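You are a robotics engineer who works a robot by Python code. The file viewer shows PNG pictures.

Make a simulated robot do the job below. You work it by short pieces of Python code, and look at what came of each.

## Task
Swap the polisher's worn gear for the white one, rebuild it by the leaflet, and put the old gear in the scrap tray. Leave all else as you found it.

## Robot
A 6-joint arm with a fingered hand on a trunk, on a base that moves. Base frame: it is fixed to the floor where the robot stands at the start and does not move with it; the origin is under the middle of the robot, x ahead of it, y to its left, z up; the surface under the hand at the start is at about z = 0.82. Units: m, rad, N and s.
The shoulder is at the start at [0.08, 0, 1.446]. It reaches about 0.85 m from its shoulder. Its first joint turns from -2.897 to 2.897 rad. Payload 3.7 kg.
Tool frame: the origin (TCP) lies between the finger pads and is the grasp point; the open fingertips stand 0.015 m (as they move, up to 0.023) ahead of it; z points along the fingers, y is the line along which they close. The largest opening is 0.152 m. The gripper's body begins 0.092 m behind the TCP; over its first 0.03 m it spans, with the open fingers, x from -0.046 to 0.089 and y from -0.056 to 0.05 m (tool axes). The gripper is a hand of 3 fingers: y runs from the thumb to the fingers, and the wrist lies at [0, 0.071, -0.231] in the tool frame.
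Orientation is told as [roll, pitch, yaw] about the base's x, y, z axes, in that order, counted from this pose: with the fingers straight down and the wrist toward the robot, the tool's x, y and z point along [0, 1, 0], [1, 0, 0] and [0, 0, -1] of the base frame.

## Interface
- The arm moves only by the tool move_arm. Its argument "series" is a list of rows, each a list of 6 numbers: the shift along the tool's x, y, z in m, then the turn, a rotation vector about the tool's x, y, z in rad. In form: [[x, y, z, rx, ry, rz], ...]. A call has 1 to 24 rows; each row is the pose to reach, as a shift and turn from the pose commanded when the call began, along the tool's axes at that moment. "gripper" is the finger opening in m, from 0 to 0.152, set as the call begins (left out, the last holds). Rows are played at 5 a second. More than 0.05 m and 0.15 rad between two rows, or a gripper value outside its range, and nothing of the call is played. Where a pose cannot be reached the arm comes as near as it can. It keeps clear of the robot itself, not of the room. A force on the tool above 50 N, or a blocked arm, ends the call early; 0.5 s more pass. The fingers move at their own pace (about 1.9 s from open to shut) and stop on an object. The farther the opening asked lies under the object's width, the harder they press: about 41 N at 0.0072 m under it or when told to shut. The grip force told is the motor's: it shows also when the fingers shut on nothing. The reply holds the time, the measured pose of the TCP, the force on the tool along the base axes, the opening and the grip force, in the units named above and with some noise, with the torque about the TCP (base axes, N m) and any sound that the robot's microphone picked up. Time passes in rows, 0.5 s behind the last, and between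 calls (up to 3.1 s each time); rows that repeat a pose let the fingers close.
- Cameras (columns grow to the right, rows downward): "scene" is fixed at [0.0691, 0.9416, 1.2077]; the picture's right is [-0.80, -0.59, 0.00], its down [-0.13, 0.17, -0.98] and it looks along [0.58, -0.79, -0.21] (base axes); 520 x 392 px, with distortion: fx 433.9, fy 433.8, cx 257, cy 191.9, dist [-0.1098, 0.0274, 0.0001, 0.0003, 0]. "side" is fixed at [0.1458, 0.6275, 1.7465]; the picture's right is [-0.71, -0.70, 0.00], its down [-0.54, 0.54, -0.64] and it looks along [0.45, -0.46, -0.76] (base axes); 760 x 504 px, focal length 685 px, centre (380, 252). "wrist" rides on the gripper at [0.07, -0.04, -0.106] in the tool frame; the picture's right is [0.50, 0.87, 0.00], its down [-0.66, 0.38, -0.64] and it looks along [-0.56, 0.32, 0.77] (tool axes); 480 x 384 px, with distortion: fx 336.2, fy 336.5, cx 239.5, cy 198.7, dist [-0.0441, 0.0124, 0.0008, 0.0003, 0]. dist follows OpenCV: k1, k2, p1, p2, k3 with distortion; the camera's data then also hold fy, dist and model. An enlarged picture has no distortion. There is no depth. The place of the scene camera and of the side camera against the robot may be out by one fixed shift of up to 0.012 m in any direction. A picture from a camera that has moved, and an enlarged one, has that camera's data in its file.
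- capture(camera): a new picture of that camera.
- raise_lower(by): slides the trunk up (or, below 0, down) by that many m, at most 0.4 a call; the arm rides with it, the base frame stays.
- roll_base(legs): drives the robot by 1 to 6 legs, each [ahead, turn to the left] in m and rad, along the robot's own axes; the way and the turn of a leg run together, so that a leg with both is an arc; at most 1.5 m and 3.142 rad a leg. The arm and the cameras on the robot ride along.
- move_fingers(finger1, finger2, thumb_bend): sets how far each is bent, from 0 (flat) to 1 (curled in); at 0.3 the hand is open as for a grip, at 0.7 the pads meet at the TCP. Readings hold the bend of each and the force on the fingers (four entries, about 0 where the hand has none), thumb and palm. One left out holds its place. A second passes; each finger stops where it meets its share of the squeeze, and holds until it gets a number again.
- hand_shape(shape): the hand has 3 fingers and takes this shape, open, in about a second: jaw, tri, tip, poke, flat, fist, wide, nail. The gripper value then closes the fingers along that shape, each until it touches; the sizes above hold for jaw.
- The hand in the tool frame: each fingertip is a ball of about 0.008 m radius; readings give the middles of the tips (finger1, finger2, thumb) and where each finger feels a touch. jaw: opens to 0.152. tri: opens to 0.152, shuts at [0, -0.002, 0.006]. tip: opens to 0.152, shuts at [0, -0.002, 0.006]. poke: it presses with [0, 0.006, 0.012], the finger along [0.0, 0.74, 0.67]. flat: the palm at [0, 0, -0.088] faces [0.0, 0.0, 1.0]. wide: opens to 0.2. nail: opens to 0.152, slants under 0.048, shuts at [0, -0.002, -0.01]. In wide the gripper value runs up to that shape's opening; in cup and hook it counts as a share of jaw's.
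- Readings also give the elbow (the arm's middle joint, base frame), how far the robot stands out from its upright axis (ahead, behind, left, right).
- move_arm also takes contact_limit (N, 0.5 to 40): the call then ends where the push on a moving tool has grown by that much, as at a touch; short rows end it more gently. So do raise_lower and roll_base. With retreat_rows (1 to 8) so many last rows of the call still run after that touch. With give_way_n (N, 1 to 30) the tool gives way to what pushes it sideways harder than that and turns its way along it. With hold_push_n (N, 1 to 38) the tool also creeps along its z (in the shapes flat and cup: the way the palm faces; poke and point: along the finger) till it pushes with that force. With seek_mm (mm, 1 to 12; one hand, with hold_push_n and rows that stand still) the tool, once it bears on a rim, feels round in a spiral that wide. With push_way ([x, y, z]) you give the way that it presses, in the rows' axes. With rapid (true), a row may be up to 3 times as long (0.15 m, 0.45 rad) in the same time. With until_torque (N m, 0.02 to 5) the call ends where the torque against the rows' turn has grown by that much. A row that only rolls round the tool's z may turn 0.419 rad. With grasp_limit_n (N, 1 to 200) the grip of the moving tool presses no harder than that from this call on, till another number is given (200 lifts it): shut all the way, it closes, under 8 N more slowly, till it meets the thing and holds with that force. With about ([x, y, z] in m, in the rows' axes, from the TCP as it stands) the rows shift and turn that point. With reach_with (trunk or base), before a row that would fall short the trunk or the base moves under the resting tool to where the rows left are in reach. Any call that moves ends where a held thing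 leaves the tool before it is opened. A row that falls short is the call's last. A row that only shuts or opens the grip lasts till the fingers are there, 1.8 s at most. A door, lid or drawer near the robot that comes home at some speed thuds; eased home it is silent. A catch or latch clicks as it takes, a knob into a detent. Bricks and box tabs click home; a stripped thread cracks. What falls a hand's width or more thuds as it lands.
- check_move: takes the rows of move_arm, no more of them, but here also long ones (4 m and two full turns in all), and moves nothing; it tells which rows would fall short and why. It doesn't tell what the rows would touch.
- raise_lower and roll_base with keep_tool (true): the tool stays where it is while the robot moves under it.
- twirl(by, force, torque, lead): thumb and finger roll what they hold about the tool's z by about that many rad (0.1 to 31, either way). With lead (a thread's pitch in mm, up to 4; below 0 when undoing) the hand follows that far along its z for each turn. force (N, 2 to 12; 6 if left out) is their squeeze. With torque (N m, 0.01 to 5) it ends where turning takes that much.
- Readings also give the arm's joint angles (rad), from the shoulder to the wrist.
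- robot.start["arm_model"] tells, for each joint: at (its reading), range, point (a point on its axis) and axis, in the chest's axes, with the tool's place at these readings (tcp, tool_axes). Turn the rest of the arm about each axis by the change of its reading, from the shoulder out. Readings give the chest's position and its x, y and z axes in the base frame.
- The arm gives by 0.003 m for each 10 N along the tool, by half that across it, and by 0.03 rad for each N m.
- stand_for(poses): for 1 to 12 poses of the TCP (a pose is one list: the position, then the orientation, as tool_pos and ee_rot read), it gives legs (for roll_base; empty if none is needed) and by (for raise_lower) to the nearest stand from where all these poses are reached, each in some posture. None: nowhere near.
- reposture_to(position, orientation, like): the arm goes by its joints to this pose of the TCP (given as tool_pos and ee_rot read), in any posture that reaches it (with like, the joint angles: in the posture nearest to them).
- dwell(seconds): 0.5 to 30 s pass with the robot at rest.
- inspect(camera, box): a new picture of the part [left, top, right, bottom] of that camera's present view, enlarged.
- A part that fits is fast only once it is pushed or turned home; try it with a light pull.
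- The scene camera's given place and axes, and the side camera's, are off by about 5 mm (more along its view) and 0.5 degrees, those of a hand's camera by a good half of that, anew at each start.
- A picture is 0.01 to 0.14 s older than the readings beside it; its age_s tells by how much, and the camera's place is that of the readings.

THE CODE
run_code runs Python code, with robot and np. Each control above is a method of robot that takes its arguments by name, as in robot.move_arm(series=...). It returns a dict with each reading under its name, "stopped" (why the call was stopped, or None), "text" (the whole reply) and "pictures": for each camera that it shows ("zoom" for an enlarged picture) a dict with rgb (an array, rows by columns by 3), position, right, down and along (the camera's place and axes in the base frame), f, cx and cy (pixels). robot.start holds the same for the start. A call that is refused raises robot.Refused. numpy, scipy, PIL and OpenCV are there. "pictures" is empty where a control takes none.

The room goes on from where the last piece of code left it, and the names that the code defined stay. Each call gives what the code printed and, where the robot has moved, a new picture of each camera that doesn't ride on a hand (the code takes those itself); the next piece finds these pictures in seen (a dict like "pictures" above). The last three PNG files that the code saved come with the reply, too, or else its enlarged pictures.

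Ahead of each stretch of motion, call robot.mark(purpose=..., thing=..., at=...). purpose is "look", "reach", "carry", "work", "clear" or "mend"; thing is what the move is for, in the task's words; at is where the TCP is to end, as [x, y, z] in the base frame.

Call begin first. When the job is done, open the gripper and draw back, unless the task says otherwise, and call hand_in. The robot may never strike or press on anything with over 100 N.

Request:
begin()

```text
The code runs in /workdir/runs/start0.
clock: 0.0
tool_pos: [0.5299, -0.0901, 0.9231]
ee_rot: [-0.001, -0.001, -0.002]
contact_force: [1.1, 0.2, -0.6]
wrist_torque: [0.02, -0.01, 0.0]
grip_width: 0.1518
gripper_force: 0.1
shape: jaw
bend: [0.3, 0.3, 0.3]
finger forces: [0.0, 0.0, 0.1, 0.0, 0.0, 0.0]
fingertips: [[0.0725, 0.0418, 0.0065], [-0.0735, 0.0423, 0.0063], [0.0004, -0.0841, 0.0059]]
joint angles: [0.171, 0.866, 0.0, 0.456, -0.122, -2.011, -0.183]
elbow: [0.358, -0.0482, 1.2516]
trunk travel left (down, up): [-0.807, 0.033]
robot x, y, heading: [-0.0005, 0.0024, -0.004]
stands out: [0.655, 0.268, 0.304, 0.304]
chest position: [0.0006, -0.0002, 1.4459]
chest axes: [[1.0, 0.0, 0.0], [0.0, 1.0, 0.0], [0.0, 0.0, 1.0]]
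at 0 s; pictures: scene, side
```

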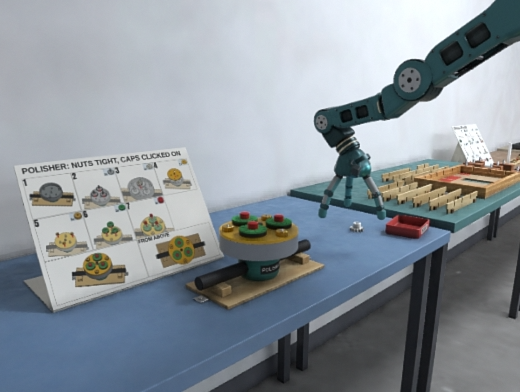

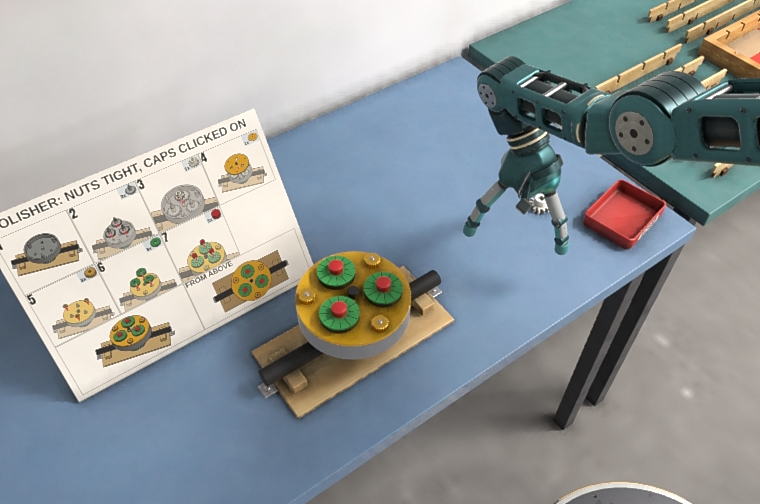

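```python
from PIL import Image
import cv2, os
print(robot.start.keys())
print(robot.start['arm_model'])
def zoom(cam, box, name):
    r = robot.inspect(camera=cam, box=box)
    p = r['pictures']['zoom']
    Image.fromarray(p['rgb']).save(name)
    print(name, p['rgb'].shape, {k:v for k,v in p.items() if k!='rgb'})
    return p
z1 = zoom('side',[0,110,310,400],'z1.png')
z2 = zoom('scene',[10,140,230,310],'z2.png')
z3 = zoom('side',[250,230,460,420],'z3.png')
```

```text
dict_keys(['stopped', 'text', 'clock', 'tool_pos', 'ee_rot', 'contact_force', 'wrist_torque', 'grip_width', 'gripper_force', 'shape', 'bend', 'finger forces', 'fingertips', 'joint angles', 'elbow', 'trunk travel left (down, up)', 'robot x, y, heading', 'stands out', 'chest position', 'chest axes', 'pictures', 'arm_model'])
{'at': [0.17122, 0.86568, 0.0, 0.45623, -0.1213, -2.0101, -0.18343], 'range': [[-2.86234, 2.86234], [-1.15192, 2.16421], [0.0, 0.0], [0.03491, 2.56563], [-2.86234, 2.86234], [-2.00713, 0.95993], [-3.00197, 3.00197]], 'point': [[0.0799, 0.0001, 0.0983], [0.0799, 0.0, 0.0001], [0.1568, -0.0132, -0.0663], [0.3585, -0.0481, -0.1944], [0.4299, -0.0605, -0.249], [0.5999, -0.0898, -0.2928], [0.5549, -0.0899, -0.3465]], 'axis': [[0.0, 0.0, -1.0], [-0.1703, -0.9854, 0.0], [0.0, 0.0, 0.0], [-0.1703, -0.9854, 0.0], [0.955, -0.1651, -0.2462], [-0.1397, -0.9832, 0.1173], [-0.6428, -0.0001, -0.7661]], 'slides': [False, False, False, False, False, False, False], 'tcp': [0.5292, -0.0899, -0.5234], 'tool_axes': [[0.0, 1.0, -0.0001], [1.0, 0.0, 0.0], [0.0, -0.0001, -1.0]]}
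z1.png (504, 760, 3) {'position': array([0.1458, 0.6275, 1.7465]), 'right': array([-0.7094, -0.7048,  0.    ]), 'down': array([-0.5387,  0.5422, -0.6449]), 'along': array([ 0.4545, -0.4575, -0.7643]), 'f': 1190.5, 'cx': 660.4, 'cy': 246.8, 'age_s': 0.076}
z2.png (392, 520, 3) {'position': array([0.0691, 0.9416, 1.2077]), 'right': array([-0.8045, -0.594 ,  0.    ]), 'down': array([-0.1276,  0.1729, -0.9766]), 'along': array([ 0.5801, -0.7857, -0.2149]), 'f': 958.2, 'cx': 574.7, 'cy': 118.9, 'age_s': 0.092}
z3.png (504, 760, 3) {'position': array([0.1458, 0.6275, 1.7465]), 'right': array([-0.7094, -0.7048,  0.    ]), 'down': array([-0.5387,  0.5422, -0.6449]), 'along': array([ 0.4545, -0.4575, -0.7643]), 'f': 1817.1, 'cx': 446.3, 'cy': 58.4, 'age_s': 0.076}
at 0 s; pictures: z1.png, z2.png, z3.png
```

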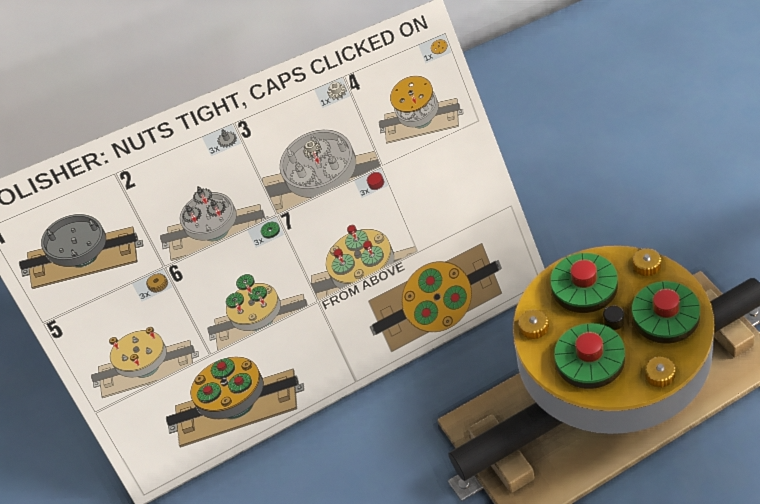

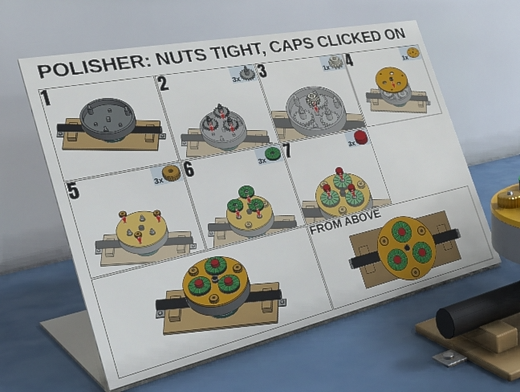

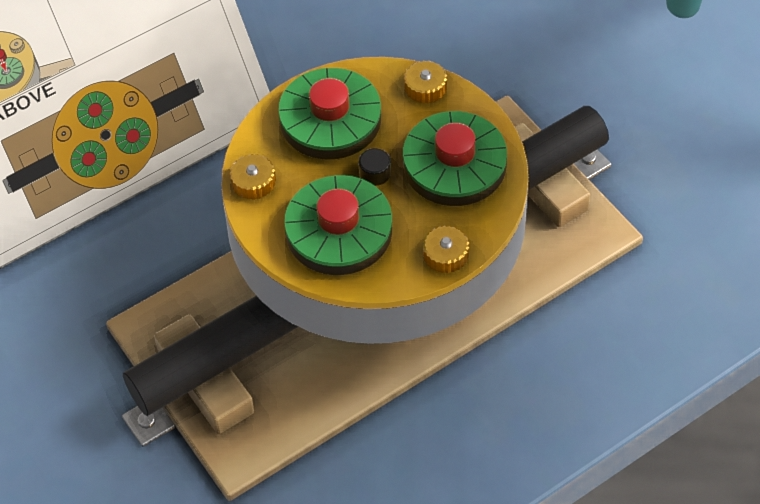

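```python
z1 = zoom('side',[70,165,210,275],'z1.png')
z2 = zoom('side',[170,120,300,230],'z2.png')
z3 = zoom('side',[100,200,290,320],'z3.png')
```

```text
z1.png (504, 760, 3) {'position': array([0.1458, 0.6275, 1.7465]), 'right': array([-0.7094, -0.7048,  0.    ]), 'down': array([-0.5387,  0.5422, -0.6449]), 'along': array([ 0.4545, -0.4575, -0.7643]), 'f': 3138.6, 'cx': 1479.6, 'cy': 398.6, 'age_s': 0.076}
z2.png (504, 760, 3) {'position': array([0.1458, 0.6275, 1.7465]), 'right': array([-0.7094, -0.7048,  0.    ]), 'down': array([-0.5387,  0.5422, -0.6449]), 'along': array([ 0.4545, -0.4575, -0.7643]), 'f': 3138.6, 'cx': 1044.4, 'cy': 604.8, 'age_s': 0.076}
z3.png (504, 760, 3) {'position': array([0.1458, 0.6275, 1.7465]), 'right': array([-0.7094, -0.7048,  0.    ]), 'down': array([-0.5387,  0.5422, -0.6449]), 'along': array([ 0.4545, -0.4575, -0.7643]), 'f': 2740.1, 'cx': 1120.0, 'cy': 220.0, 'age_s': 0.076}
at 0 s; pictures: z1.png, z2.png, z3.png
```

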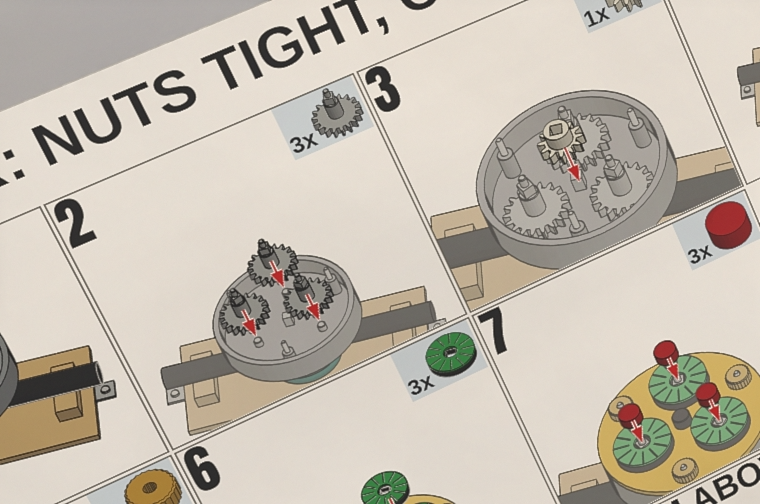

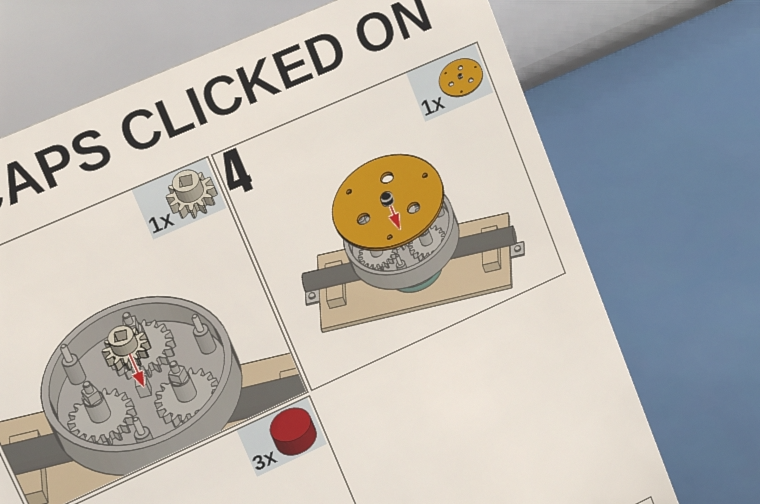

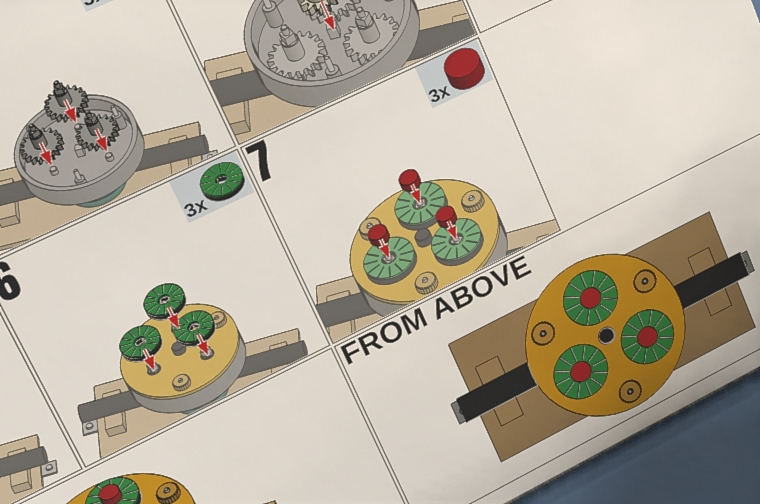

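```python
z1 = zoom('scene',[180,195,335,312],'z1.png')
z2 = zoom('scene',[335,190,440,260],'z2.png')
z3 = zoom('side',[510,165,680,265],'z3.png')
```

```text
z1.png (392, 520, 3) {'position': array([0.0691, 0.9416, 1.2077]), 'right': array([-0.8045, -0.594 ,  0.    ]), 'down': array([-0.1276,  0.1729, -0.9766]), 'along': array([ 0.5801, -0.7857, -0.2149]), 'f': 1433.9, 'cx': 258.3, 'cy': -10.3, 'age_s': 0.092}
z2.png (392, 520, 3) {'position': array([0.0691, 0.9416, 1.2077]), 'right': array([-0.8045, -0.594 ,  0.    ]), 'down': array([-0.1276,  0.1729, -0.9766]), 'along': array([ 0.5801, -0.7857, -0.2149]), 'f': 2073.1, 'cx': -373.9, 'cy': 34.0, 'age_s': 0.092}
z3.png (504, 760, 3) {'position': array([0.1458, 0.6275, 1.7465]), 'right': array([-0.7094, -0.7048,  0.    ]), 'down': array([-0.5387,  0.5422, -0.6449]), 'along': array([ 0.4545, -0.4575, -0.7643]), 'f': 3062.5, 'cx': -581.2, 'cy': 417.4, 'age_s': 0.076}
at 0 s; pictures: z1.png, z2.png, z3.png
```

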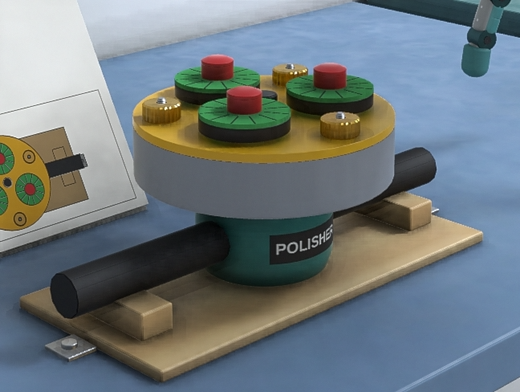

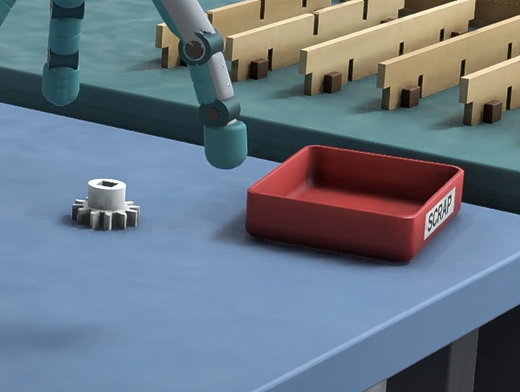

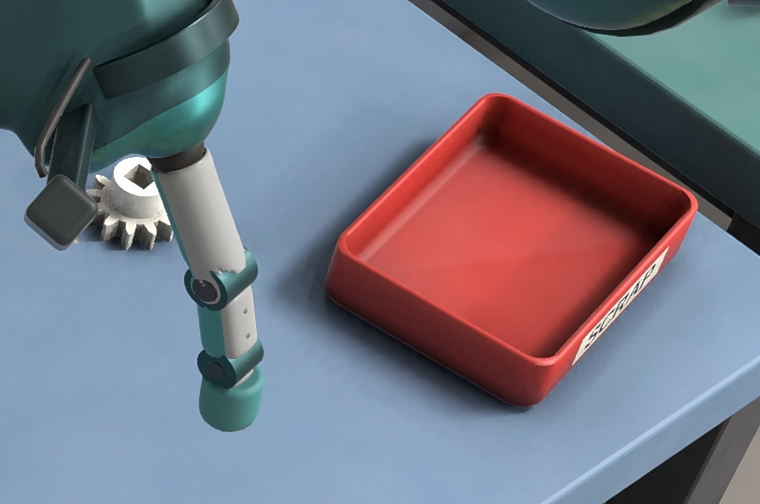

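```python
from scipy.spatial.transform import Rotation as Rot
from scipy.optimize import least_squares
np.set_printoptions(precision=4, suppress=True, linewidth=150)
for k,p in robot.start['pictures'].items():
    print(k, {a:b for a,b in p.items() if a!='rgb'})
w = robot.capture(camera='wrist')
print(w.keys())
pw = w['pictures']['wrist']
print({a:b for a,b in pw.items() if a!='rgb'})
Image.fromarray(pw['rgb']).save('w.png')
z2 = zoom('scene',[300,150,400,230],'z2.png')
z3 = zoom('side',[450,160,600,265],'z3.png')
```

```text
scene {'position': array([0.0691, 0.9416, 1.2077]), 'right': array([-0.8045, -0.594 ,  0.    ]), 'down': array([-0.1276,  0.1729, -0.9766]), 'along': array([ 0.5801, -0.7857, -0.2149]), 'f': 433.9, 'cx': 257.0, 'cy': 191.9, 'fy': 433.8, 'dist': array([-0.1098,  0.0274,  0.0001,  0.0003,  0.    ]), 'model': 'radial', 'age_s': 0.092}
wrist {'position': array([ 0.4893, -0.02  ,  1.0286]), 'right': array([0.8659, 0.5001, 0.0004]), 'down': array([ 0.3828, -0.6634,  0.6431]), 'along': array([ 0.3219, -0.5567, -0.7658]), 'f': 336.2, 'cx': 239.5, 'cy': 198.7, 'fy': 336.5, 'dist': array([-0.0441,  0.0124,  0.0008,  0.0003,  0.    ]), 'model': 'radial', 'age_s': 0.037}
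side {'position': array([0.1458, 0.6275, 1.7465]), 'right': array([-0.7094, -0.7048,  0.    ]), 'down': array([-0.5387,  0.5422, -0.6449]), 'along': array([ 0.4545, -0.4575, -0.7643]), 'f': 685.0, 'cx': 380.0, 'cy': 252.0, 'age_s': 0.076}
dict_keys(['stopped', 'text', 'taken', 'pictures'])
{'position': array([ 0.4893, -0.02  ,  1.0286]), 'right': array([0.8659, 0.5001, 0.0004]), 'down': array([ 0.3828, -0.6634,  0.6431]), 'along': array([ 0.3219, -0.5567, -0.7658]), 'f': 336.2, 'cx': 239.5, 'cy': 198.7, 'fy': 336.5, 'dist': array([-0.0441,  0.0124,  0.0008,  0.0003,  0.    ]), 'model': 'radial', 'age_s': 0.037}
z2.png (392, 520, 3) {'position': array([0.0691, 0.9416, 1.2077]), 'right': array([-0.8045, -0.594 ,  0.    ]), 'down': array([-0.1276,  0.1729, -0.9766]), 'along': array([ 0.5801, -0.7857, -0.2149]), 'f': 2096.3, 'cx': -193.9, 'cy': 205.0, 'age_s': 0.092}
z3.png (504, 760, 3) {'position': array([0.1458, 0.6275, 1.7465]), 'right': array([-0.7094, -0.7048,  0.    ]), 'down': array([-0.5387,  0.5422, -0.6449]), 'along': array([ 0.4545, -0.4575, -0.7643]), 'f': 3288.1, 'cx': -316.0, 'cy': 441.6, 'age_s': 0.076}
at 0 s; pictures: w.png, z2.png, z3.png
```

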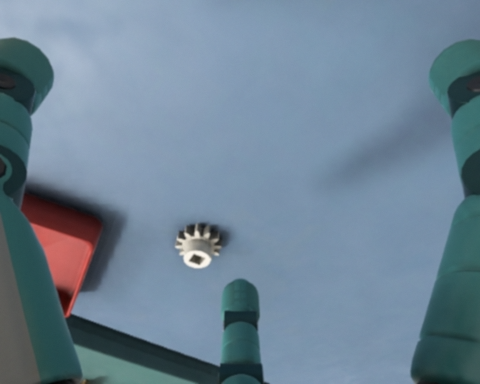

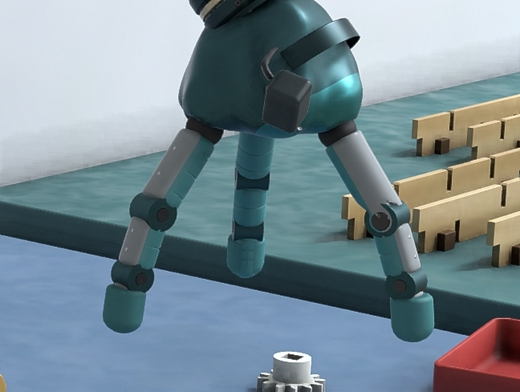

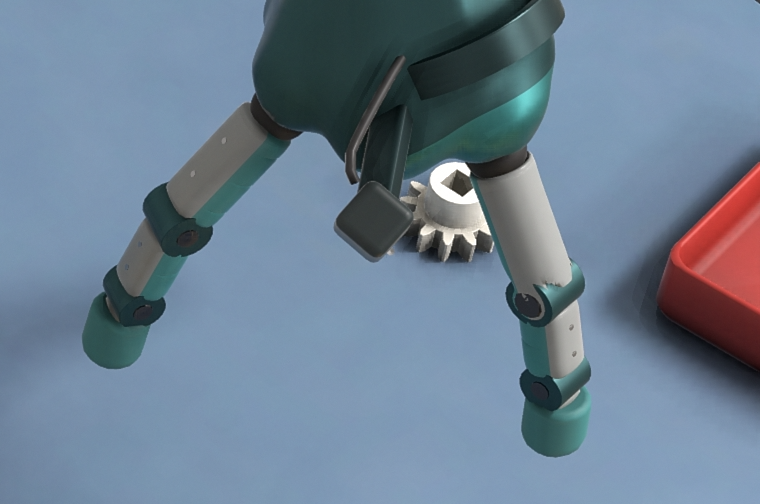

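```python
R0 = np.array([[0,1,0],[1,0,0],[0,0,-1]],float).T  # columns: tool x,y,z
def Rof(rpy):
    return Rot.from_euler('xyz', rpy).as_matrix() @ R0
def proj(p, X):
    X = np.atleast_2d(X); d = X - p['position']
    x = d@p['right']/(d@p['along']); y = d@p['down']/(d@p['along'])
    if 'dist' in p and p['dist'] is not None:
        k1,k2,p1,p2,k3 = p['dist']; r2=x*x+y*y; s=1+k1*r2+k2*r2*r2+k3*r2**3
        x,y = x*s+2*p1*x*y+p2*(r2+2*x*x), y*s+p1*(r2+2*y*y)+2*p2*x*y
    return np.stack([p['cx']+p['f']*x, p['cy']+p.get('fy',p['f'])*y],-1).squeeze()
def ray(p, uv):
    x=(uv[0]-p['cx'])/p['f']; y=(uv[1]-p['cy'])/p.get('fy',p['f'])
    if 'dist' in p and p['dist'] is not None:
        q=cv2.undistortPoints(np.array([[[x,y]]],float),np.eye(3),np.array(p['dist'],float))[0,0]; x,y=q
    d=p['along']+x*p['right']+y*p['down']
    return d/np.linalg.norm(d)
def onz(p,uv,z):
    d=ray(p,uv); return p['position']+d*(z-p['position'][2])/d[2]
def tri(*obs):
    A=np.zeros((3,3)); b=np.zeros(3)
    for p,uv in obs:
        d=ray(p,uv); M=np.eye(3)-np.outer(d,d); A+=M; b+=M@p['position']
    X=np.linalg.solve(A,b)
    res=[np.linalg.norm(np.cross(X-p['position'],ray(p,uv))) for p,uv in obs]
    return X,np.array(res)
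S=robot.start
tips=np.array(S['tool_pos'])+np.array(S['fingertips'])@Rof(S['ee_rot']).T
print(tips)
print('scene',proj(z2,tips)); print('side',proj(z3,tips)); print('wrist',proj(pw,tips))
zs_hand, zd_hand = z2, z3
zs = zoom('scene',[212,200,312,275],'z1.png')
zd = zoom('side',[285,240,425,365],'z2.png')
```

```text
[[ 0.5719 -0.0177  0.9166]
 [ 0.5721 -0.1637  0.9169]
 [ 0.4458 -0.0895  0.9171]]
scene [[118.9674 307.7519]
 [238.0053 254.2021]
 [400.5877 315.341 ]]
side [[130.4304 312.4516]
 [389.4091  99.9804]
 [559.8214 395.1314]]
wrist [[454.5818  74.3975]
 [239.084  295.0521]
 [ 23.1684  72.7166]]
z1.png (392, 520, 3) {'position': array([0.0691, 0.9416, 1.2077]), 'right': array([-0.8045, -0.594 ,  0.    ]), 'down': array([-0.1276,  0.1729, -0.9766]), 'along': array([ 0.5801, -0.7857, -0.2149]), 'f': 2243.5, 'cx': 234.0, 'cy': -41.3, 'age_s': 0.092}
z2.png (504, 760, 3) {'position': array([0.1458, 0.6275, 1.7465]), 'right': array([-0.7094, -0.7048,  0.    ]), 'down': array([-0.5387,  0.5422, -0.6449]), 'along': array([ 0.4545, -0.4575, -0.7643]), 'f': 2762.0, 'cx': 480.8, 'cy': 48.4, 'age_s': 0.076}
at 0 s; pictures: z1.png, z2.png
```

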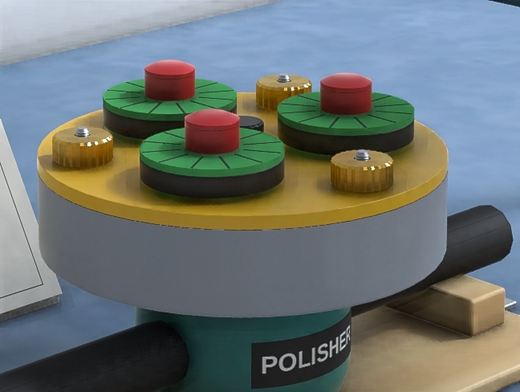

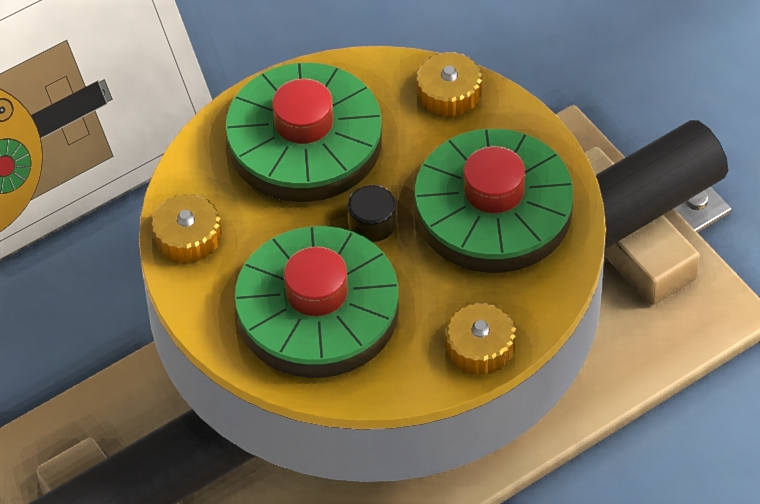

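```python
F={'capA':((170,67),(302,102)),'capB':((213,118),(316,272)),'capC':((346,80),(494,171)),
   'n1':((82,130),(185,215)),'n2':((284,77),(449,71)),'n3':((362,154),(481,325)),'knob':((242,122),(372,203))}
for k,(a,b) in F.items():
    X,r=tri((zs,a),(zd,b)); print(k,X,r)
print('f1',tri((zs_hand,(123,314)),(zd_hand,(114,340))),tips[0])
print('th',tri((zs_hand,(412,322)),(zd_hand,(556,426))),tips[2])
print('gear top',tri((zs_hand,(292,357)),(zd_hand,(456,181))), tri((zs_hand,(292,357)),(pw,(197,259.5))), tri((zd_hand,(456,181)),(pw,(197,259.5))))
zw=zoom('wrist',[160,205,240,285],'z3.png')
```

```text
capA [0.6398 0.2192 0.9589] [0.003 0.003]
capB [0.5806 0.2675 0.9582] [0.0029 0.0029]
capC [0.5676 0.1926 0.959 ] [0.0027 0.0027]
n1 [0.6397 0.2776 0.9452] [0.0031 0.0031]
n2 [0.6202 0.163  0.9451] [0.0029 0.0029]
n3 [0.5307 0.2364 0.9448] [0.0026 0.0026]
knob [0.5969 0.2257 0.9436] [0.0028 0.0028]
f1 (array([ 0.5648, -0.0039,  0.9178]), array([0.0024, 0.0024])) [ 0.5719 -0.0177  0.9166]
th (array([ 0.4368, -0.077 ,  0.9181]), array([0.0017, 0.0017])) [ 0.4458 -0.0895  0.9171]
gear top (array([ 0.5608, -0.2155,  0.8447]), array([0.0032, 0.0032])) (array([ 0.5704, -0.24  ,  0.8366]), array([0.0024, 0.0024])) (array([ 0.5427, -0.1669,  0.8978]), array([0.0031, 0.0031]))
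z3.png (384, 480, 3) {'position': array([ 0.4893, -0.02  ,  1.0286]), 'right': array([0.8659, 0.5001, 0.0004]), 'down': array([ 0.3828, -0.6634,  0.6431]), 'along': array([ 0.3219, -0.5567, -0.7658]), 'f': 1607.3, 'cx': 429.7, 'cy': -30.1, 'age_s': 0.037}
at 0 s; pictures: z3.png
```

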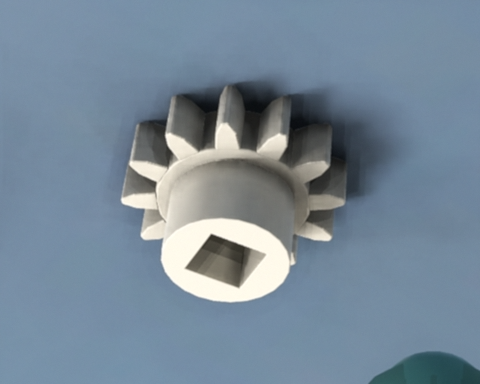

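```python
AM=S['arm_model']
q_at=np.array(AM['at']); rng=np.array(AM['range']); PT=np.array(AM['point']); AX=np.array(AM['axis'])
act=[0,1,3,4,5,6]
def fk(q,upto=None):
    R=np.eye(3); t=np.zeros(3); pts=[]
    for i in range(7):
        pts.append(R@PT[i]+t)
        if i==2: continue
        Ri=Rot.from_rotvec(AX[i]/np.linalg.norm(AX[i])*(q[i]-q_at[i])).as_matrix()
        t=t+R@(PT[i]-Ri@PT[i]); R=R@Ri
    return R@np.array(AM['tcp'])+t, R@np.array(AM['tool_axes']).T, np.array(pts)
def ik(P,Rm,chest,q0):
    def f(x):
        q=np.zeros(7); q[act]=x
        p,R,_=fk(q)
        return np.r_[p+chest-P, 0.3*Rot.from_matrix(R@Rm.T).as_rotvec()]
    x0=np.clip(np.array(q0)[act],rng[act,0]+1e-4,rng[act,1]-1e-4)
    s=least_squares(f,x0,bounds=(rng[act,0],rng[act,1]),max_nfev=60)
    q=np.zeros(7); q[act]=s.x
    return q,np.linalg.norm(s.fun)
for h in [1.446,1.35,1.25]:
  for P in [(0.604,0.213,0.95),(0.57,-0.23,0.83),(0.55,0.0,0.83)]:
    out=[]
    for sgn in (1,-1):
        q=q_at.copy(); o=[]
        for yaw in range(0,271,30):
            q,e=ik(np.array(P),Rof([0,0,np.radians(sgn*yaw)]),np.array([0,0,h]),q)
            o.append('%d%s'%(sgn*yaw,'' if e<1e-3 else 'x'))
        out.append(' '.join(o))
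    print(h,P,out)
sd=S['pictures']['side']; sc=S['pictures']['scene']
off=np.array([0.008,-0.013,0])
for n,uv in dict(tblcornerR=(694,227),front2=(292,503),back1=(462,58),back2=(275,135),boardNL=(298,417),boardNR=(454,322),boardFL=(250,355),leafBL=(79,401),leafBR=(310,268),trayN=(628,251),trayL=(583,230)).items():
    print(n,onz(sd,uv,0.82)+off)
```

```text
1.446 (0.604, 0.213, 0.95) ['0x 30x 60x 90x 120x 150x 180x 210x 240x 270x', '0x -30x -60x -90 -120x -150x -180x -210x -240x -270x']
1.446 (0.57, -0.23, 0.83) ['0x 30x 60x 90x 120x 150x 180x 210x 240x 270x', '0x -30x -60x -90x -120x -150x -180x -210x -240x -270x']
1.446 (0.55, 0.0, 0.83) ['0x 30x 60x 90x 120x 150x 180x 210x 240x 270x', '0x -30x -60x -90x -120x -150x -180x -210x -240x -270x']
1.35 (0.604, 0.213, 0.95) ['0x 30x 60x 90x 120x 150x 180x 210x 240x 270x', '0x -30x -60 -90x -120x -150x -180x -210x -240x -270x']
1.35 (0.57, -0.23, 0.83) ['0x 30x 60x 90x 120x 150x 180x 210x 240x 270x', '0x -30x -60x -90x -120x -150x -180x -210x -240x -270x']
1.35 (0.55, 0.0, 0.83) ['0x 30 60x 90x 120x 150x 180x 210x 240x 270x', '0x -30 -60x -90x -120x -150x -180x -210x -240x -270x']
1.25 (0.604, 0.213, 0.95) ['0x 30x 60x 90x 120x 150x 180x 210x 240x 270x', '0x -30x -60x -90x -120x -150x -180x -210x -240x -270x']
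1.25 (0.57, -0.23, 0.83) ['0x 30x 60x 90x 120x 150x 180x 210x 240x 270x', '0x -30x -60x -90 -120x -150x -180x -210x -240x -270x']
1.25 (0.55, 0.0, 0.83) ['0x 30x 60x 90x 120x 150x 180x 210x 240x 270x', '0x -30x -60x -90x -120x -150x -180x -210x -240x -270x']
tblcornerR [ 0.3401 -0.3865  0.82  ]
front2 [0.4763 0.4587 0.82  ]
back1 [ 0.9855 -0.4932  0.82  ]
back2 [ 1.0819 -0.0116  0.82  ]
boardNL [0.5665 0.3702 0.82  ]
boardNR [0.5141 0.0808 0.82  ]
boardFL [0.7004 0.3539 0.82  ]
leafBL [0.8186 0.5839 0.82  ]
leafBR [0.7653 0.1713 0.82  ]
trayN [ 0.3947 -0.2514  0.82  ]
trayL [ 0.4797 -0.2375  0.82  ]
at 0 s; pictures: none, as the robot has not moved
```

```python
print(fk(q_at)[:2])
rs=np.random.RandomState(0)
def ikall(P,Rm,chest,n=12):
    sols=[];best=9
    for k in range(n):
        q0=q_at if k==0 else rs.uniform(rng[:,0],rng[:,1])
        if k: q0[0]=-np.arctan2(P[1]-chest[1],P[0]-chest[0]-0.08); q0[1]=rs.uniform(0,1); q0[3]=rs.uniform(0.3,1.5)
        q,e=ik(P,Rm,chest,q0); best=min(best,e)
        if e<1e-3 and not any(np.abs(q-s).max()<0.05 for s in sols): sols.append(q)
    return sols,best
for h in [1.446,1.25]:
  for yaw in range(-180,180,45):
    s,b=ikall(np.array((0.604,0.213,0.95)),Rof([0,0,np.radians(yaw)]),np.array([0,0,h]),6)
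    print(h,yaw,round(b,4),[x.round(2) for x in s])
for yaw in (0,90,180,-90):
    print(yaw, robot.stand_for(poses=[[0.604,0.213,0.95,0,0,np.radians(yaw)]])['text'])
```

```text
(array([ 0.5292, -0.0899, -0.5234]), array([[ 0.    ,  1.    ,  0.    ],
       [ 1.    ,  0.    , -0.0001],
       [-0.0001,  0.    , -1.    ]]))
1.446 -180 0.0 [array([-0.44,  0.66,  0.  ,  0.97, -0.33, -1.01, -2.62])]
1.446 -135 0.0 [array([-0.33,  0.66,  0.  ,  0.97,  0.34, -1.02,  2.6 ])]
1.446 -90 0.0 [array([-0.27,  0.93,  0.  ,  0.43,  0.72, -1.24,  1.63])]
1.446 -45 0.0364 []
1.446 0 0.0613 []
1.446 45 0.061 []
1.446 90 0.0359 []
1.446 135 0.0 [array([-0.51,  0.92,  0.  ,  0.45, -0.71, -1.24, -1.66])]
1.25 -180 0.0 [array([-0.44,  0.83,  0.  ,  1.42, -0.28, -1.6 , -2.8 ])]
1.25 -135 0.0 [array([-0.33,  0.83,  0.  ,  1.42,  0.29, -1.6 ,  2.79])]
1.25 -90 0.0 [array([-0.27,  0.95,  0.  ,  1.14,  0.69, -1.81,  2.1 ])]
1.25 -45 0.0021 []
1.25 0 0.036 []
1.25 45 0.0351 []
1.25 90 0.0023 []
1.25 135 0.0 [array([-0.51,  0.95,  0.  ,  1.15, -0.69, -1.8 , -2.12])]
0 legs: None
by: None
90 legs: [[0.0, 0.983], [0.2704, 0.0], [0.0, -0.983]]
by: 0.0
180 legs: [[0.0, 0.785], [0.1061, 0.0], [0.0, -0.785]]
by: 0.0
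-90 legs: [[0.15, 0.0]]
by: 0.0
at 0 s; pictures: scene, side
```

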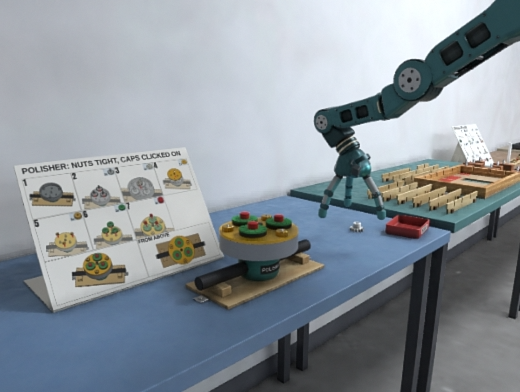

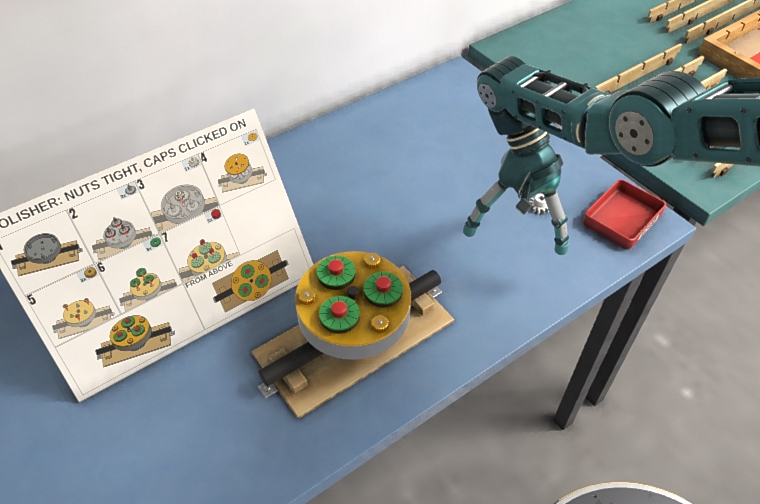

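```python
qn=np.array([-0.27,0.95,0,1.14,0.69,-1.81,2.1])
def yawrange(P,chest):
    ok=[]
    q=qn.copy()
    for yaw in range(-90,-200,-10):
        q2,e=ik(np.array(P),Rof([0,0,np.radians(yaw)]),chest,q)
        if e<1.5e-3 and q2[3]>0.15: ok.append(yaw); q=q2
    q=qn.copy()
    for yaw in range(-80,100,10):
        q2,e=ik(np.array(P),Rof([0,0,np.radians(yaw)]),chest,q)
        if e<1.5e-3 and q2[3]>0.15: ok.append(yaw); q=q2
    ok=sorted(ok); segs=[]
    for y in ok:
        if segs and y-segs[-1][1]==10: segs[-1][1]=y
        else: segs.append([y,y])
    return segs
pts={'n1':(0.648,0.265,0.94),'n1hi':(0.648,0.265,1.02),'n3':(0.539,0.223,0.94),'ctr':(0.604,0.213,0.92),'lay':(0.55,0.0,0.825),'layfar':(0.65,-0.05,0.825),'gear':(0.57,-0.235,0.83),'tray':(0.44,-0.31,0.86)}
for bx in (0,0.07):
  for h in (1.38,1.31,1.24):
    print(bx,h,{k:yawrange(P,np.array([bx,0,h])) for k,P in pts.items()})
```

```text
0 1.38 {'n1': [[-120, -120]], 'n1hi': [[-140, -100]], 'n3': [[-140, -40], [-10, -10], [60, 60]], 'ctr': [[-150, -80]], 'lay': [[-170, -60], [70, 90]], 'layfar': [[-160, -160]], 'gear': [[-140, -140], [90, 90]], 'tray': [[-190, -80], [50, 90]]}
0 1.31 {'n1': [[-140, -100]], 'n1hi': [[-140, -90]], 'n3': [[-140, -70]], 'ctr': [[-150, -60]], 'lay': [[-170, -70]], 'layfar': [[-170, -120]], 'gear': [[-110, -110], [60, 60]], 'tray': [[-190, -120], [40, 90]]}
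0 1.24 {'n1': [[-140, -90]], 'n1hi': [[-140, -90]], 'n3': [[-140, -80]], 'ctr': [[-140, -40]], 'lay': [[-170, -90], [90, 90]], 'layfar': [[-170, -100], [90, 90]], 'gear': [[-190, -90], [40, 90]], 'tray': [[-190, -140], [70, 90]]}
0.07 1.38 {'n1': [[-140, -60]], 'n1hi': [[-140, -40]], 'n3': [[-140, -60]], 'ctr': [[-140, -10]], 'lay': [[-170, -60]], 'layfar': [[-90, -90], [80, 90]], 'gear': [[-190, -100], [40, 90]], 'tray': [[-190, -120], [20, 90]]}
0.07 1.31 {'n1': [[-140, -50]], 'n1hi': [[-140, -60], [-30, -30]], 'n3': [[-140, -80]], 'ctr': [[-140, -60]], 'lay': [[-170, -90], [90, 90]], 'layfar': [[-170, -60], [90, 90]], 'gear': [[-190, -90], [-30, -20]], 'tray': [[-190, -140], [50, 90]]}
0.07 1.24 {'n1': [[-140, -50], [-30, -30]], 'n1hi': [[-140, -80]], 'n3': [[-130, -100]], 'ctr': [[-140, -80]], 'lay': [[-170, -110]], 'layfar': [[-170, -90], [80, 90]], 'gear': [[-190, -120], [70, 90]], 'tray': [[-190, -160], [70, 90]]}
at 0 s; pictures: none, as the robot has not moved
```

```python
AXn=np.array([a/np.linalg.norm(a) if np.linalg.norm(a)>0 else a for a in AX])
TA=Rot.from_matrix(np.array(AM['tool_axes']).T).as_matrix(); TCP0=np.array(AM['tcp'])
def rv(a,t):
    K=np.array([[0,-a[2],a[1]],[a[2],0,-a[0]],[-a[1],a[0],0]]); return np.eye(3)+np.sin(t)*K+(1-np.cos(t))*K@K
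def fkj(q):
    R=np.eye(3); t=np.zeros(3); ps=[];ax=[]
    for i in act:
        ps.append(R@PT[i]+t); ax.append(R@AXn[i])
        Ri=rv(AXn[i],q[i]-q_at[i]); t=t+R@(PT[i]-Ri@PT[i]); R=R@Ri
    p=R@TCP0+t; ps=np.array(ps); ax=np.array(ax)
    return p,R@TA,np.vstack([np.cross(ax,p-ps).T,ax.T])
def ik2(P,Rm,chest,q0):
    q=np.array(q0,float)
    for it in range(80):
        p,R,J=fkj(q); e=np.r_[P-chest-p,Rot.from_matrix(Rm@R.T).as_rotvec()]
        if np.linalg.norm(e)<1e-5: break
        dq=J.T@np.linalg.solve(J@J.T+1e-4*np.eye(6),e); dq*=min(1,0.3/np.abs(dq).max())
        q[act]+=dq; q[3]=max(q[3],0.0)
    return q,np.linalg.norm(e)
def yawrange(P,chest):
    ok=[]
    for yaw in range(-200,1,5):
        q0=qn.copy(); q0[0]=-np.arctan2(P[1]-chest[1],P[0]-chest[0]-0.08); q0[6]=-np.radians(yaw)*0.95-q0[0]; q0[3]=0.9;q0[5]=-1.4;q0[4]=0.6*np.sin(q0[6])
        q,e=ik2(np.array(P),Rof([0,0,np.radians(yaw)]),chest,q0)
        if e<1e-3 and q[3]>0.25 and (q[act]>rng[act,0]+0.02).all() and (q[act]<rng[act,1]-0.02).all(): ok.append(yaw)
    segs=[]
    for y in ok:
        if segs and y-segs[-1][1]==5: segs[-1][1]=y
        else: segs.append([y,y])
    return segs
pts['padA']=(0.648,0.206,0.94); pts['padC']=(0.576,0.18,0.94); pts['padChi']=(0.576,0.18,1.02); pts['layhi']=(0.55,0,1.0)
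for bx in (0.07,0.11):
  for h in (1.446,1.40,1.35):
    print(bx,h,{k:yawrange(P,np.array([bx,0,h])) for k,P in pts.items()})
```

```text
0.07 1.446 {'n1': [[-145, -85]], 'n1hi': [[-140, -60]], 'n3': [[-140, -40]], 'ctr': [[-145, -45]], 'lay': [[-170, -30]], 'layfar': [[-180, -135]], 'gear': [[-200, -135]], 'tray': [[-200, -70], [-25, 0]], 'padA': [[-150, -70]], 'padC': [[-145, -40]], 'padChi': [[-145, -70]], 'layhi': [[-170, -100]]}
0.07 1.4 {'n1': [[-140, -70]], 'n1hi': [[-140, -50]], 'n3': [[-140, -55]], 'ctr': [[-145, -25]], 'lay': [[-170, -50]], 'layfar': [[-175, -105]], 'gear': [[-200, -110]], 'tray': [[-200, -110]], 'padA': [[-145, -55]], 'padC': [[-145, -60]], 'padChi': [[-145, -80]], 'layhi': [[-165, -110]]}
0.07 1.35 {'n1': [[-140, -55]], 'n1hi': [[-140, -40]], 'n3': [[-140, -70]], 'ctr': [[-145, -55]], 'lay': [[-170, -75]], 'layfar': [[-175, -80]], 'gear': [[-200, -75]], 'tray': [[-200, -130]], 'padA': [[-145, -40]], 'padC': [[-145, -75]], 'padChi': [[-145, -95]], 'layhi': [[-165, -130]]}
0.11 1.446 {'n1': [[-140, -55]], 'n1hi': [[-140, -25]], 'n3': [[-135, -45]], 'ctr': [[-145, 0]], 'lay': [[-170, -20]], 'layfar': [[-180, -100]], 'gear': [[-200, -110]], 'tray': [[-200, -90], [-10, 0]], 'padA': [[-145, -40]], 'padC': [[-145, -50]], 'padChi': [[-145, -75]], 'layhi': [[-170, -105]]}
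0.11 1.4 {'n1': [[-140, -40]], 'n1hi': [[-140, -50]], 'n3': [[-135, -60]], 'ctr': [[-140, -45]], 'lay': [[-170, -65]], 'layfar': [[-180, -70]], 'gear': [[-200, -75]], 'tray': [[-200, -120]], 'padA': [[-145, -35], [-10, -10]], 'padC': [[-145, -65]], 'padChi': [[-140, -85]], 'layhi': [[-165, -120]]}
0.11 1.35 {'n1': [[-140, -40]], 'n1hi': [[-135, -65]], 'n3': [[-135, -75]], 'ctr': [[-140, -60]], 'lay': [[-170, -80]], 'layfar': [[-175, -25]], 'gear': [[-200, -95]], 'tray': [[-200, -140]], 'padA': [[-145, -60]], 'padC': [[-145, -80]], 'padChi': [[-140, -105]], 'layhi': [[-165, -140]]}
at 0 s; pictures: none, as the robot has not moved
```

```python
def topview(p,z,off,x0=0.3,x1=0.9,y0=-0.45,y1=0.45,s=1000):
    xs=np.linspace(x1,x0,int((x1-x0)*s)); ys=np.linspace(y1,y0,int((y1-y0)*s))
    X,Y=np.meshgrid(xs,ys,indexing='ij'); Pw=np.stack([X,Y,np.full_like(X,z)],-1).reshape(-1,3)-off
    uv=proj(p,Pw).reshape(X.shape+(2,)).astype(np.float32)
    im=cv2.remap(np.ascontiguousarray(p['rgb']),uv[...,0],uv[...,1],cv2.INTER_LINEAR)
    return im
im=topview(sd,0.82,off)
for x in np.arange(0.3,0.91,0.1):
    v=int((0.9-x)*1000); cv2.line(im,(0,v),(900,v),(255,255,0),1); cv2.putText(im,'%.1f'%x,(2,v-2),0,0.4,(255,0,0))
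for y in np.arange(-0.4,0.41,0.1):
    u=int((0.45-y)*1000); cv2.line(im,(u,0),(u,600),(255,255,0),1); cv2.putText(im,'%.1f'%y,(u+2,12),0,0.4,(255,0,0))
Image.fromarray(im).save('top.png')

ST={'last':S}
LOG=[]
def upd(r,show=True):
    ST['last']=r; LOG.append({k:v for k,v in r.items() if k!='pictures'})
    if show:
        print('t',r.get('clock'),'stop',r['stopped'],'pos',np.array(r['tool_pos']),'rot',np.degrees(r['ee_rot']).round(1),'F',r['contact_force'],'T',r['wrist_torque'],'w',r['grip_width'],'gf',r['gripper_force'],'ff',r['finger forces'][:3], {k:r[k] for k in r if 'sound' in k or 'hear' in k})
    return r
def cur():
    r=ST['last']; return np.array(r['tool_pos']),Rof(r['ee_rot'])
def Ry(yawdeg): return Rof([0,0,np.radians(yawdeg)])
def rows_of(poses,base=None):
    P0,Rc=base if base is not None else cur()
    return [list(map(float,np.r_[Rc.T@(P-P0),Rot.from_matrix(Rc.T@R).as_rotvec()])) for P,R in poses]
def tipsinfo(r=None):
    r=r or ST['last']; T=np.array(r['fingertips'])
    A=np.c_[2*T[:,:2],np.ones(3)]; s=np.linalg.solve(A,(T[:,:2]**2).sum(1)); c=s[:2]; rad=np.sqrt(s[2]+c@c)
    W=np.array(r['tool_pos'])+Rof(r['ee_rot'])@np.r_[c,T[:,2].mean()]
    return c,rad,T[:,2],W
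print(tipsinfo())
```

```text
(array([-0.0006,  0.0001]), np.float64(0.08419916143023412), array([0.0065, 0.0063, 0.0059]), array([ 0.53  , -0.0908,  0.9169]))
at 0 s; pictures: top.png
```

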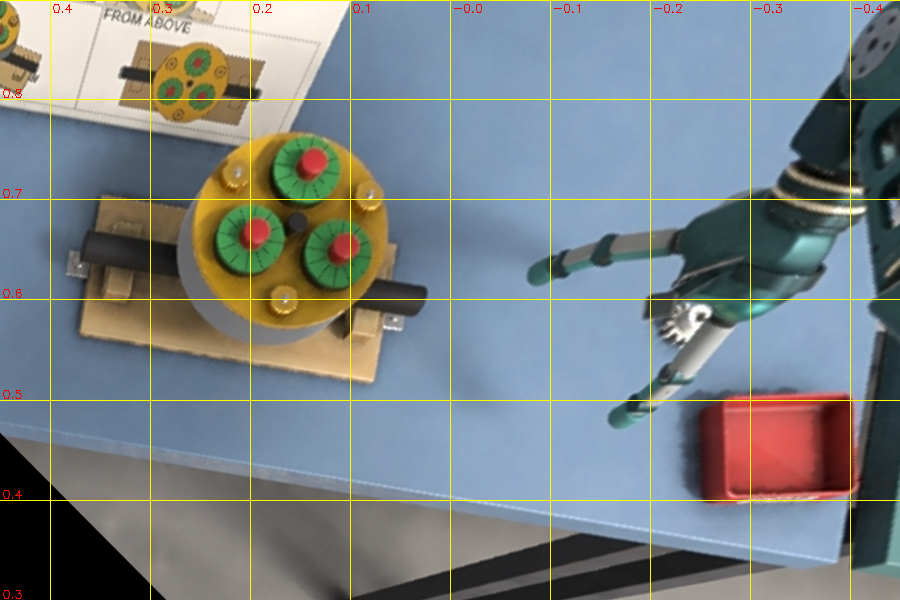

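```python
for h in (1.446,1.41):
  ch=np.array([0.11,0,h]); print('h',h)
  for x in (0.45,0.50,0.55,0.60,0.65,0.70):
    print(x,[ (y,z,yawrange((x,y,z),ch)) for y in (0.02,-0.15) for z in (0.83,0.90)], yawrange((x,0.08,0.98),ch))
```

```text
h 1.446
0.45 [(0.02, 0.83, [[-170, -55]]), (0.02, 0.9, [[-165, -80]]), (-0.15, 0.83, [[-200, -85]]), (-0.15, 0.9, [[-200, -115]])] [[-155, -90]]
0.5 [(0.02, 0.83, [[-170, -50]]), (0.02, 0.9, [[-165, -80]]), (-0.15, 0.83, [[-200, -70]]), (-0.15, 0.9, [[-195, -105]])] [[-155, -90]]
0.55 [(0.02, 0.83, [[-170, -30]]), (0.02, 0.9, [[-170, -70]]), (-0.15, 0.83, [[-195, 0]]), (-0.15, 0.9, [[-195, -90]])] [[-155, -85]]
0.6 [(0.02, 0.83, [[-170, -35]]), (0.02, 0.9, [[-170, -60]]), (-0.15, 0.83, [[-190, -90]]), (-0.15, 0.9, [[-190, -70]])] [[-160, -80]]
0.65 [(0.02, 0.83, [[-170, -85]]), (0.02, 0.9, [[-170, -35]]), (-0.15, 0.83, [[-190, -125]]), (-0.15, 0.9, [[-190, -85]])] [[-160, -70]]
0.7 [(0.02, 0.83, [[-170, -130]]), (0.02, 0.9, [[-170, -85]]), (-0.15, 0.83, [[-190, -175]]), (-0.15, 0.9, [[-190, -125]])] [[-160, -50]]
h 1.41
0.45 [(0.02, 0.83, [[-170, -70]]), (0.02, 0.9, [[-165, -90]]), (-0.15, 0.83, [[-200, -100]]), (-0.15, 0.9, [[-200, -125]])] [[-150, -100]]
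0.5 [(0.02, 0.83, [[-170, -65]]), (0.02, 0.9, [[-165, -90]]), (-0.15, 0.83, [[-195, -90]]), (-0.15, 0.9, [[-195, -115]])] [[-155, -100]]
0.55 [(0.02, 0.83, [[-170, -60]]), (0.02, 0.9, [[-165, -85]]), (-0.15, 0.83, [[-195, -75]]), (-0.15, 0.9, [[-195, -105]])] [[-155, -95]]
0.6 [(0.02, 0.83, [[-170, -30]]), (0.02, 0.9, [[-165, -75]]), (-0.15, 0.83, [[-190, -55]]), (-0.15, 0.9, [[-190, -90]])] [[-155, -90]]
0.65 [(0.02, 0.83, [[-170, -65]]), (0.02, 0.9, [[-170, -60]]), (-0.15, 0.83, [[-190, -105]]), (-0.15, 0.9, [[-190, -60]])] [[-160, -80]]
0.7 [(0.02, 0.83, [[-170, -105]]), (0.02, 0.9, [[-170, -70]]), (-0.15, 0.83, [[-190, -140]]), (-0.15, 0.9, [[-185, -105]])] [[-160, -60], [-30, -30]]
at 0 s; pictures: none, as the robot has not moved
```

```python
robot.mark(purpose='reach',thing='first red cap',at=[0.576,0.18,1.0])
r=upd(robot.roll_base(legs=[[0.10,0.0]]))
print(r['text'])
```

```text
t 1.8 stop None pos [ 0.6289 -0.0904  0.9238] rot [-0.1 -0.1 -0.1] F [0.7, 1.2, 0.3] T [0.03, -0.02, -0.01] w 0.1518 gf 0.1 ff [0.1, 0.0, 0.0] {}
clock: 1.8
tool_pos: [0.6289, -0.0904, 0.9238]
ee_rot: [-0.001, -0.001, -0.002]
contact_force: [0.7, 1.2, 0.3]
wrist_torque: [0.03, -0.02, -0.01]
grip_width: 0.1518
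gripper_force: 0.1
shape: jaw
bend: [0.3, 0.3, 0.3]
finger forces: [0.1, 0.0, 0.0, 0.1, 0.0, 0.0]
fingertips: [[0.0725, 0.0418, 0.0065], [-0.0735, 0.0423, 0.0063], [0.0004, -0.0841, 0.0059]]
joint angles: [0.171, 0.866, 0.0, 0.456, -0.122, -2.011, -0.183]
elbow: [0.4587, -0.0488, 1.2515]
trunk travel left (down, up): [-0.807, 0.033]
robot x, y, heading: [0.0985, -0.0009, 0.001]
stands out: [0.654, 0.268, 0.304, 0.304]
chest position: [0.0991, -0.0005, 1.4466]
chest axes: [[1.0, 0.0, 0.001], [0.0, 1.0, 0.0001], [-0.001, -0.0001, 1.0]]
at 2 s; pictures: scene, side
```

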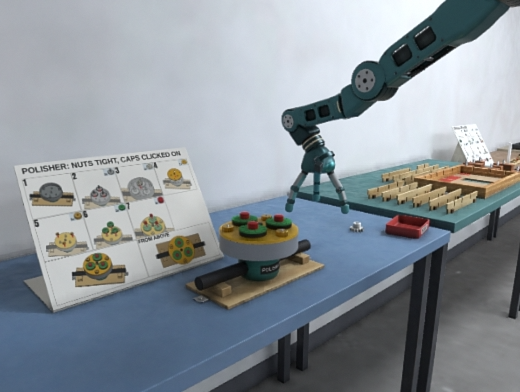

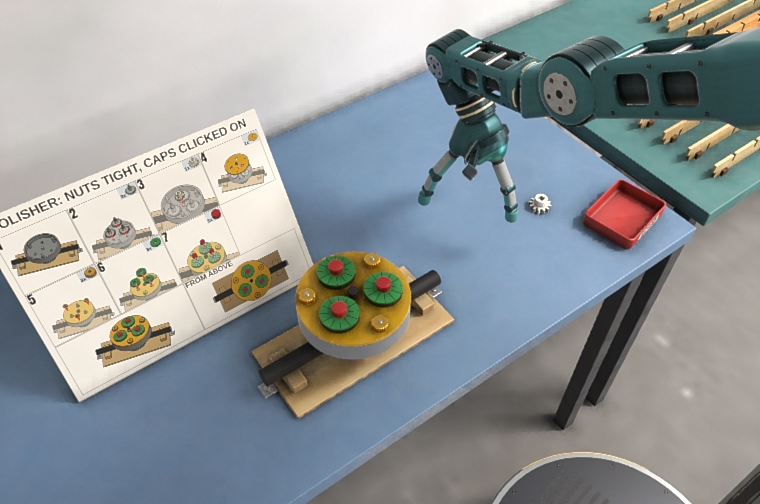

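```python
PICS={}
def cap(name,cam='wrist',box=None,save=None):
    if box is None:
        p=robot.capture(camera=cam)['pictures'][cam]
    else:
        p=robot.inspect(camera=cam,box=[int(round(b)) for b in box])['pictures']['zoom']
    p=dict(p); p['cam']=cam; p['rd']={k:v for k,v in ST['last'].items() if k not in('pictures','text')}
    PICS[name]=p
    if save: Image.fromarray(p['rgb']).save(save)
    return p
PICS['w0']=dict(pw,cam='wrist',rd=S); PICS['w0gear']=dict(zw,cam='wrist',rd=S)
p=cap('w1',save='a.png')
g=proj(p,np.array([0.57,-0.238,0.83])); print(g)
cap('w1gear',box=[g[0]-40,min(g[1]-32,320),g[0]+40,min(g[1]+32,384)],save='b.png')
cap('sdgear','side',box=[500,165,600,240],save='c.png')
def chest(): return np.array(ST['last']['chest position'])
def smooth(n): 
    s=np.linspace(0,1,n+1)[1:]; return 0.5-0.5*np.cos(np.pi*s)
q0=np.array(ST['last']['joint angles'])
goal=np.array([0.576,0.18,1.015])
qg,e=ik2(goal,Ry(-129),chest(),[-0.3,0.7,0,1.0,0.3,-1.4,2.5]); print(qg,e)
poses=[]
for s in smooth(24):
    q=q0+(qg-q0)*s
    p_,R_,_=fkj(q); poses.append((p_+chest(),R_))
    print((p_+chest()).round(3),np.degrees(Rot.from_matrix(R_@R0.T).as_euler('xyz')).round(0))
```

```text
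[ 84.0936 210.1266]
[-0.3422  0.3047  0.      1.8454  0.3417 -1.5312  2.6902] 1.6635234479454015e-07
[ 0.63  -0.09   0.923] [-0. -0. -0.]
[ 0.634 -0.09   0.923] [-2. -1. -2.]
[ 0.64  -0.089  0.922] [-3. -3. -4.]
[ 0.649 -0.088  0.922] [-5. -6. -7.]
[ 0.659 -0.086  0.923] [ -8.  -9. -10.]
[ 0.669 -0.083  0.924] [-10. -13. -15.]
[ 0.678 -0.078  0.928] [-11. -17. -21.]
[ 0.686 -0.072  0.933] [-12. -22. -27.]
[ 0.692 -0.063  0.939] [-11. -26. -35.]
[ 0.694 -0.052  0.945] [ -8. -30. -44.]
[ 0.692 -0.038  0.952] [ -5. -33. -55.]
[ 0.687 -0.021  0.959] [  0. -33. -66.]
[ 0.68  -0.002  0.965] [  5. -33. -77.]
[0.669 0.019 0.97 ] [  8. -30. -87.]
[0.658 0.041 0.975] [ 11. -26. -96.]
[0.645 0.064 0.98 ] [  11.  -22. -104.]
[0.632 0.088 0.985] [  11.  -17. -110.]
[0.619 0.11  0.991] [  10.  -12. -115.]
[0.607 0.13  0.997] [   8.   -9. -119.]
[0.597 0.147 1.002] [   5.   -5. -123.]
[0.588 0.161 1.007] [   3.   -3. -126.]
[0.581 0.172 1.011] [   2.   -1. -127.]
[0.577 0.178 1.014] [   0.   -0. -129.]
[0.576 0.18  1.015] [   0.    0. -129.]
at 2 s; pictures: a.png, b.png, c.png
```

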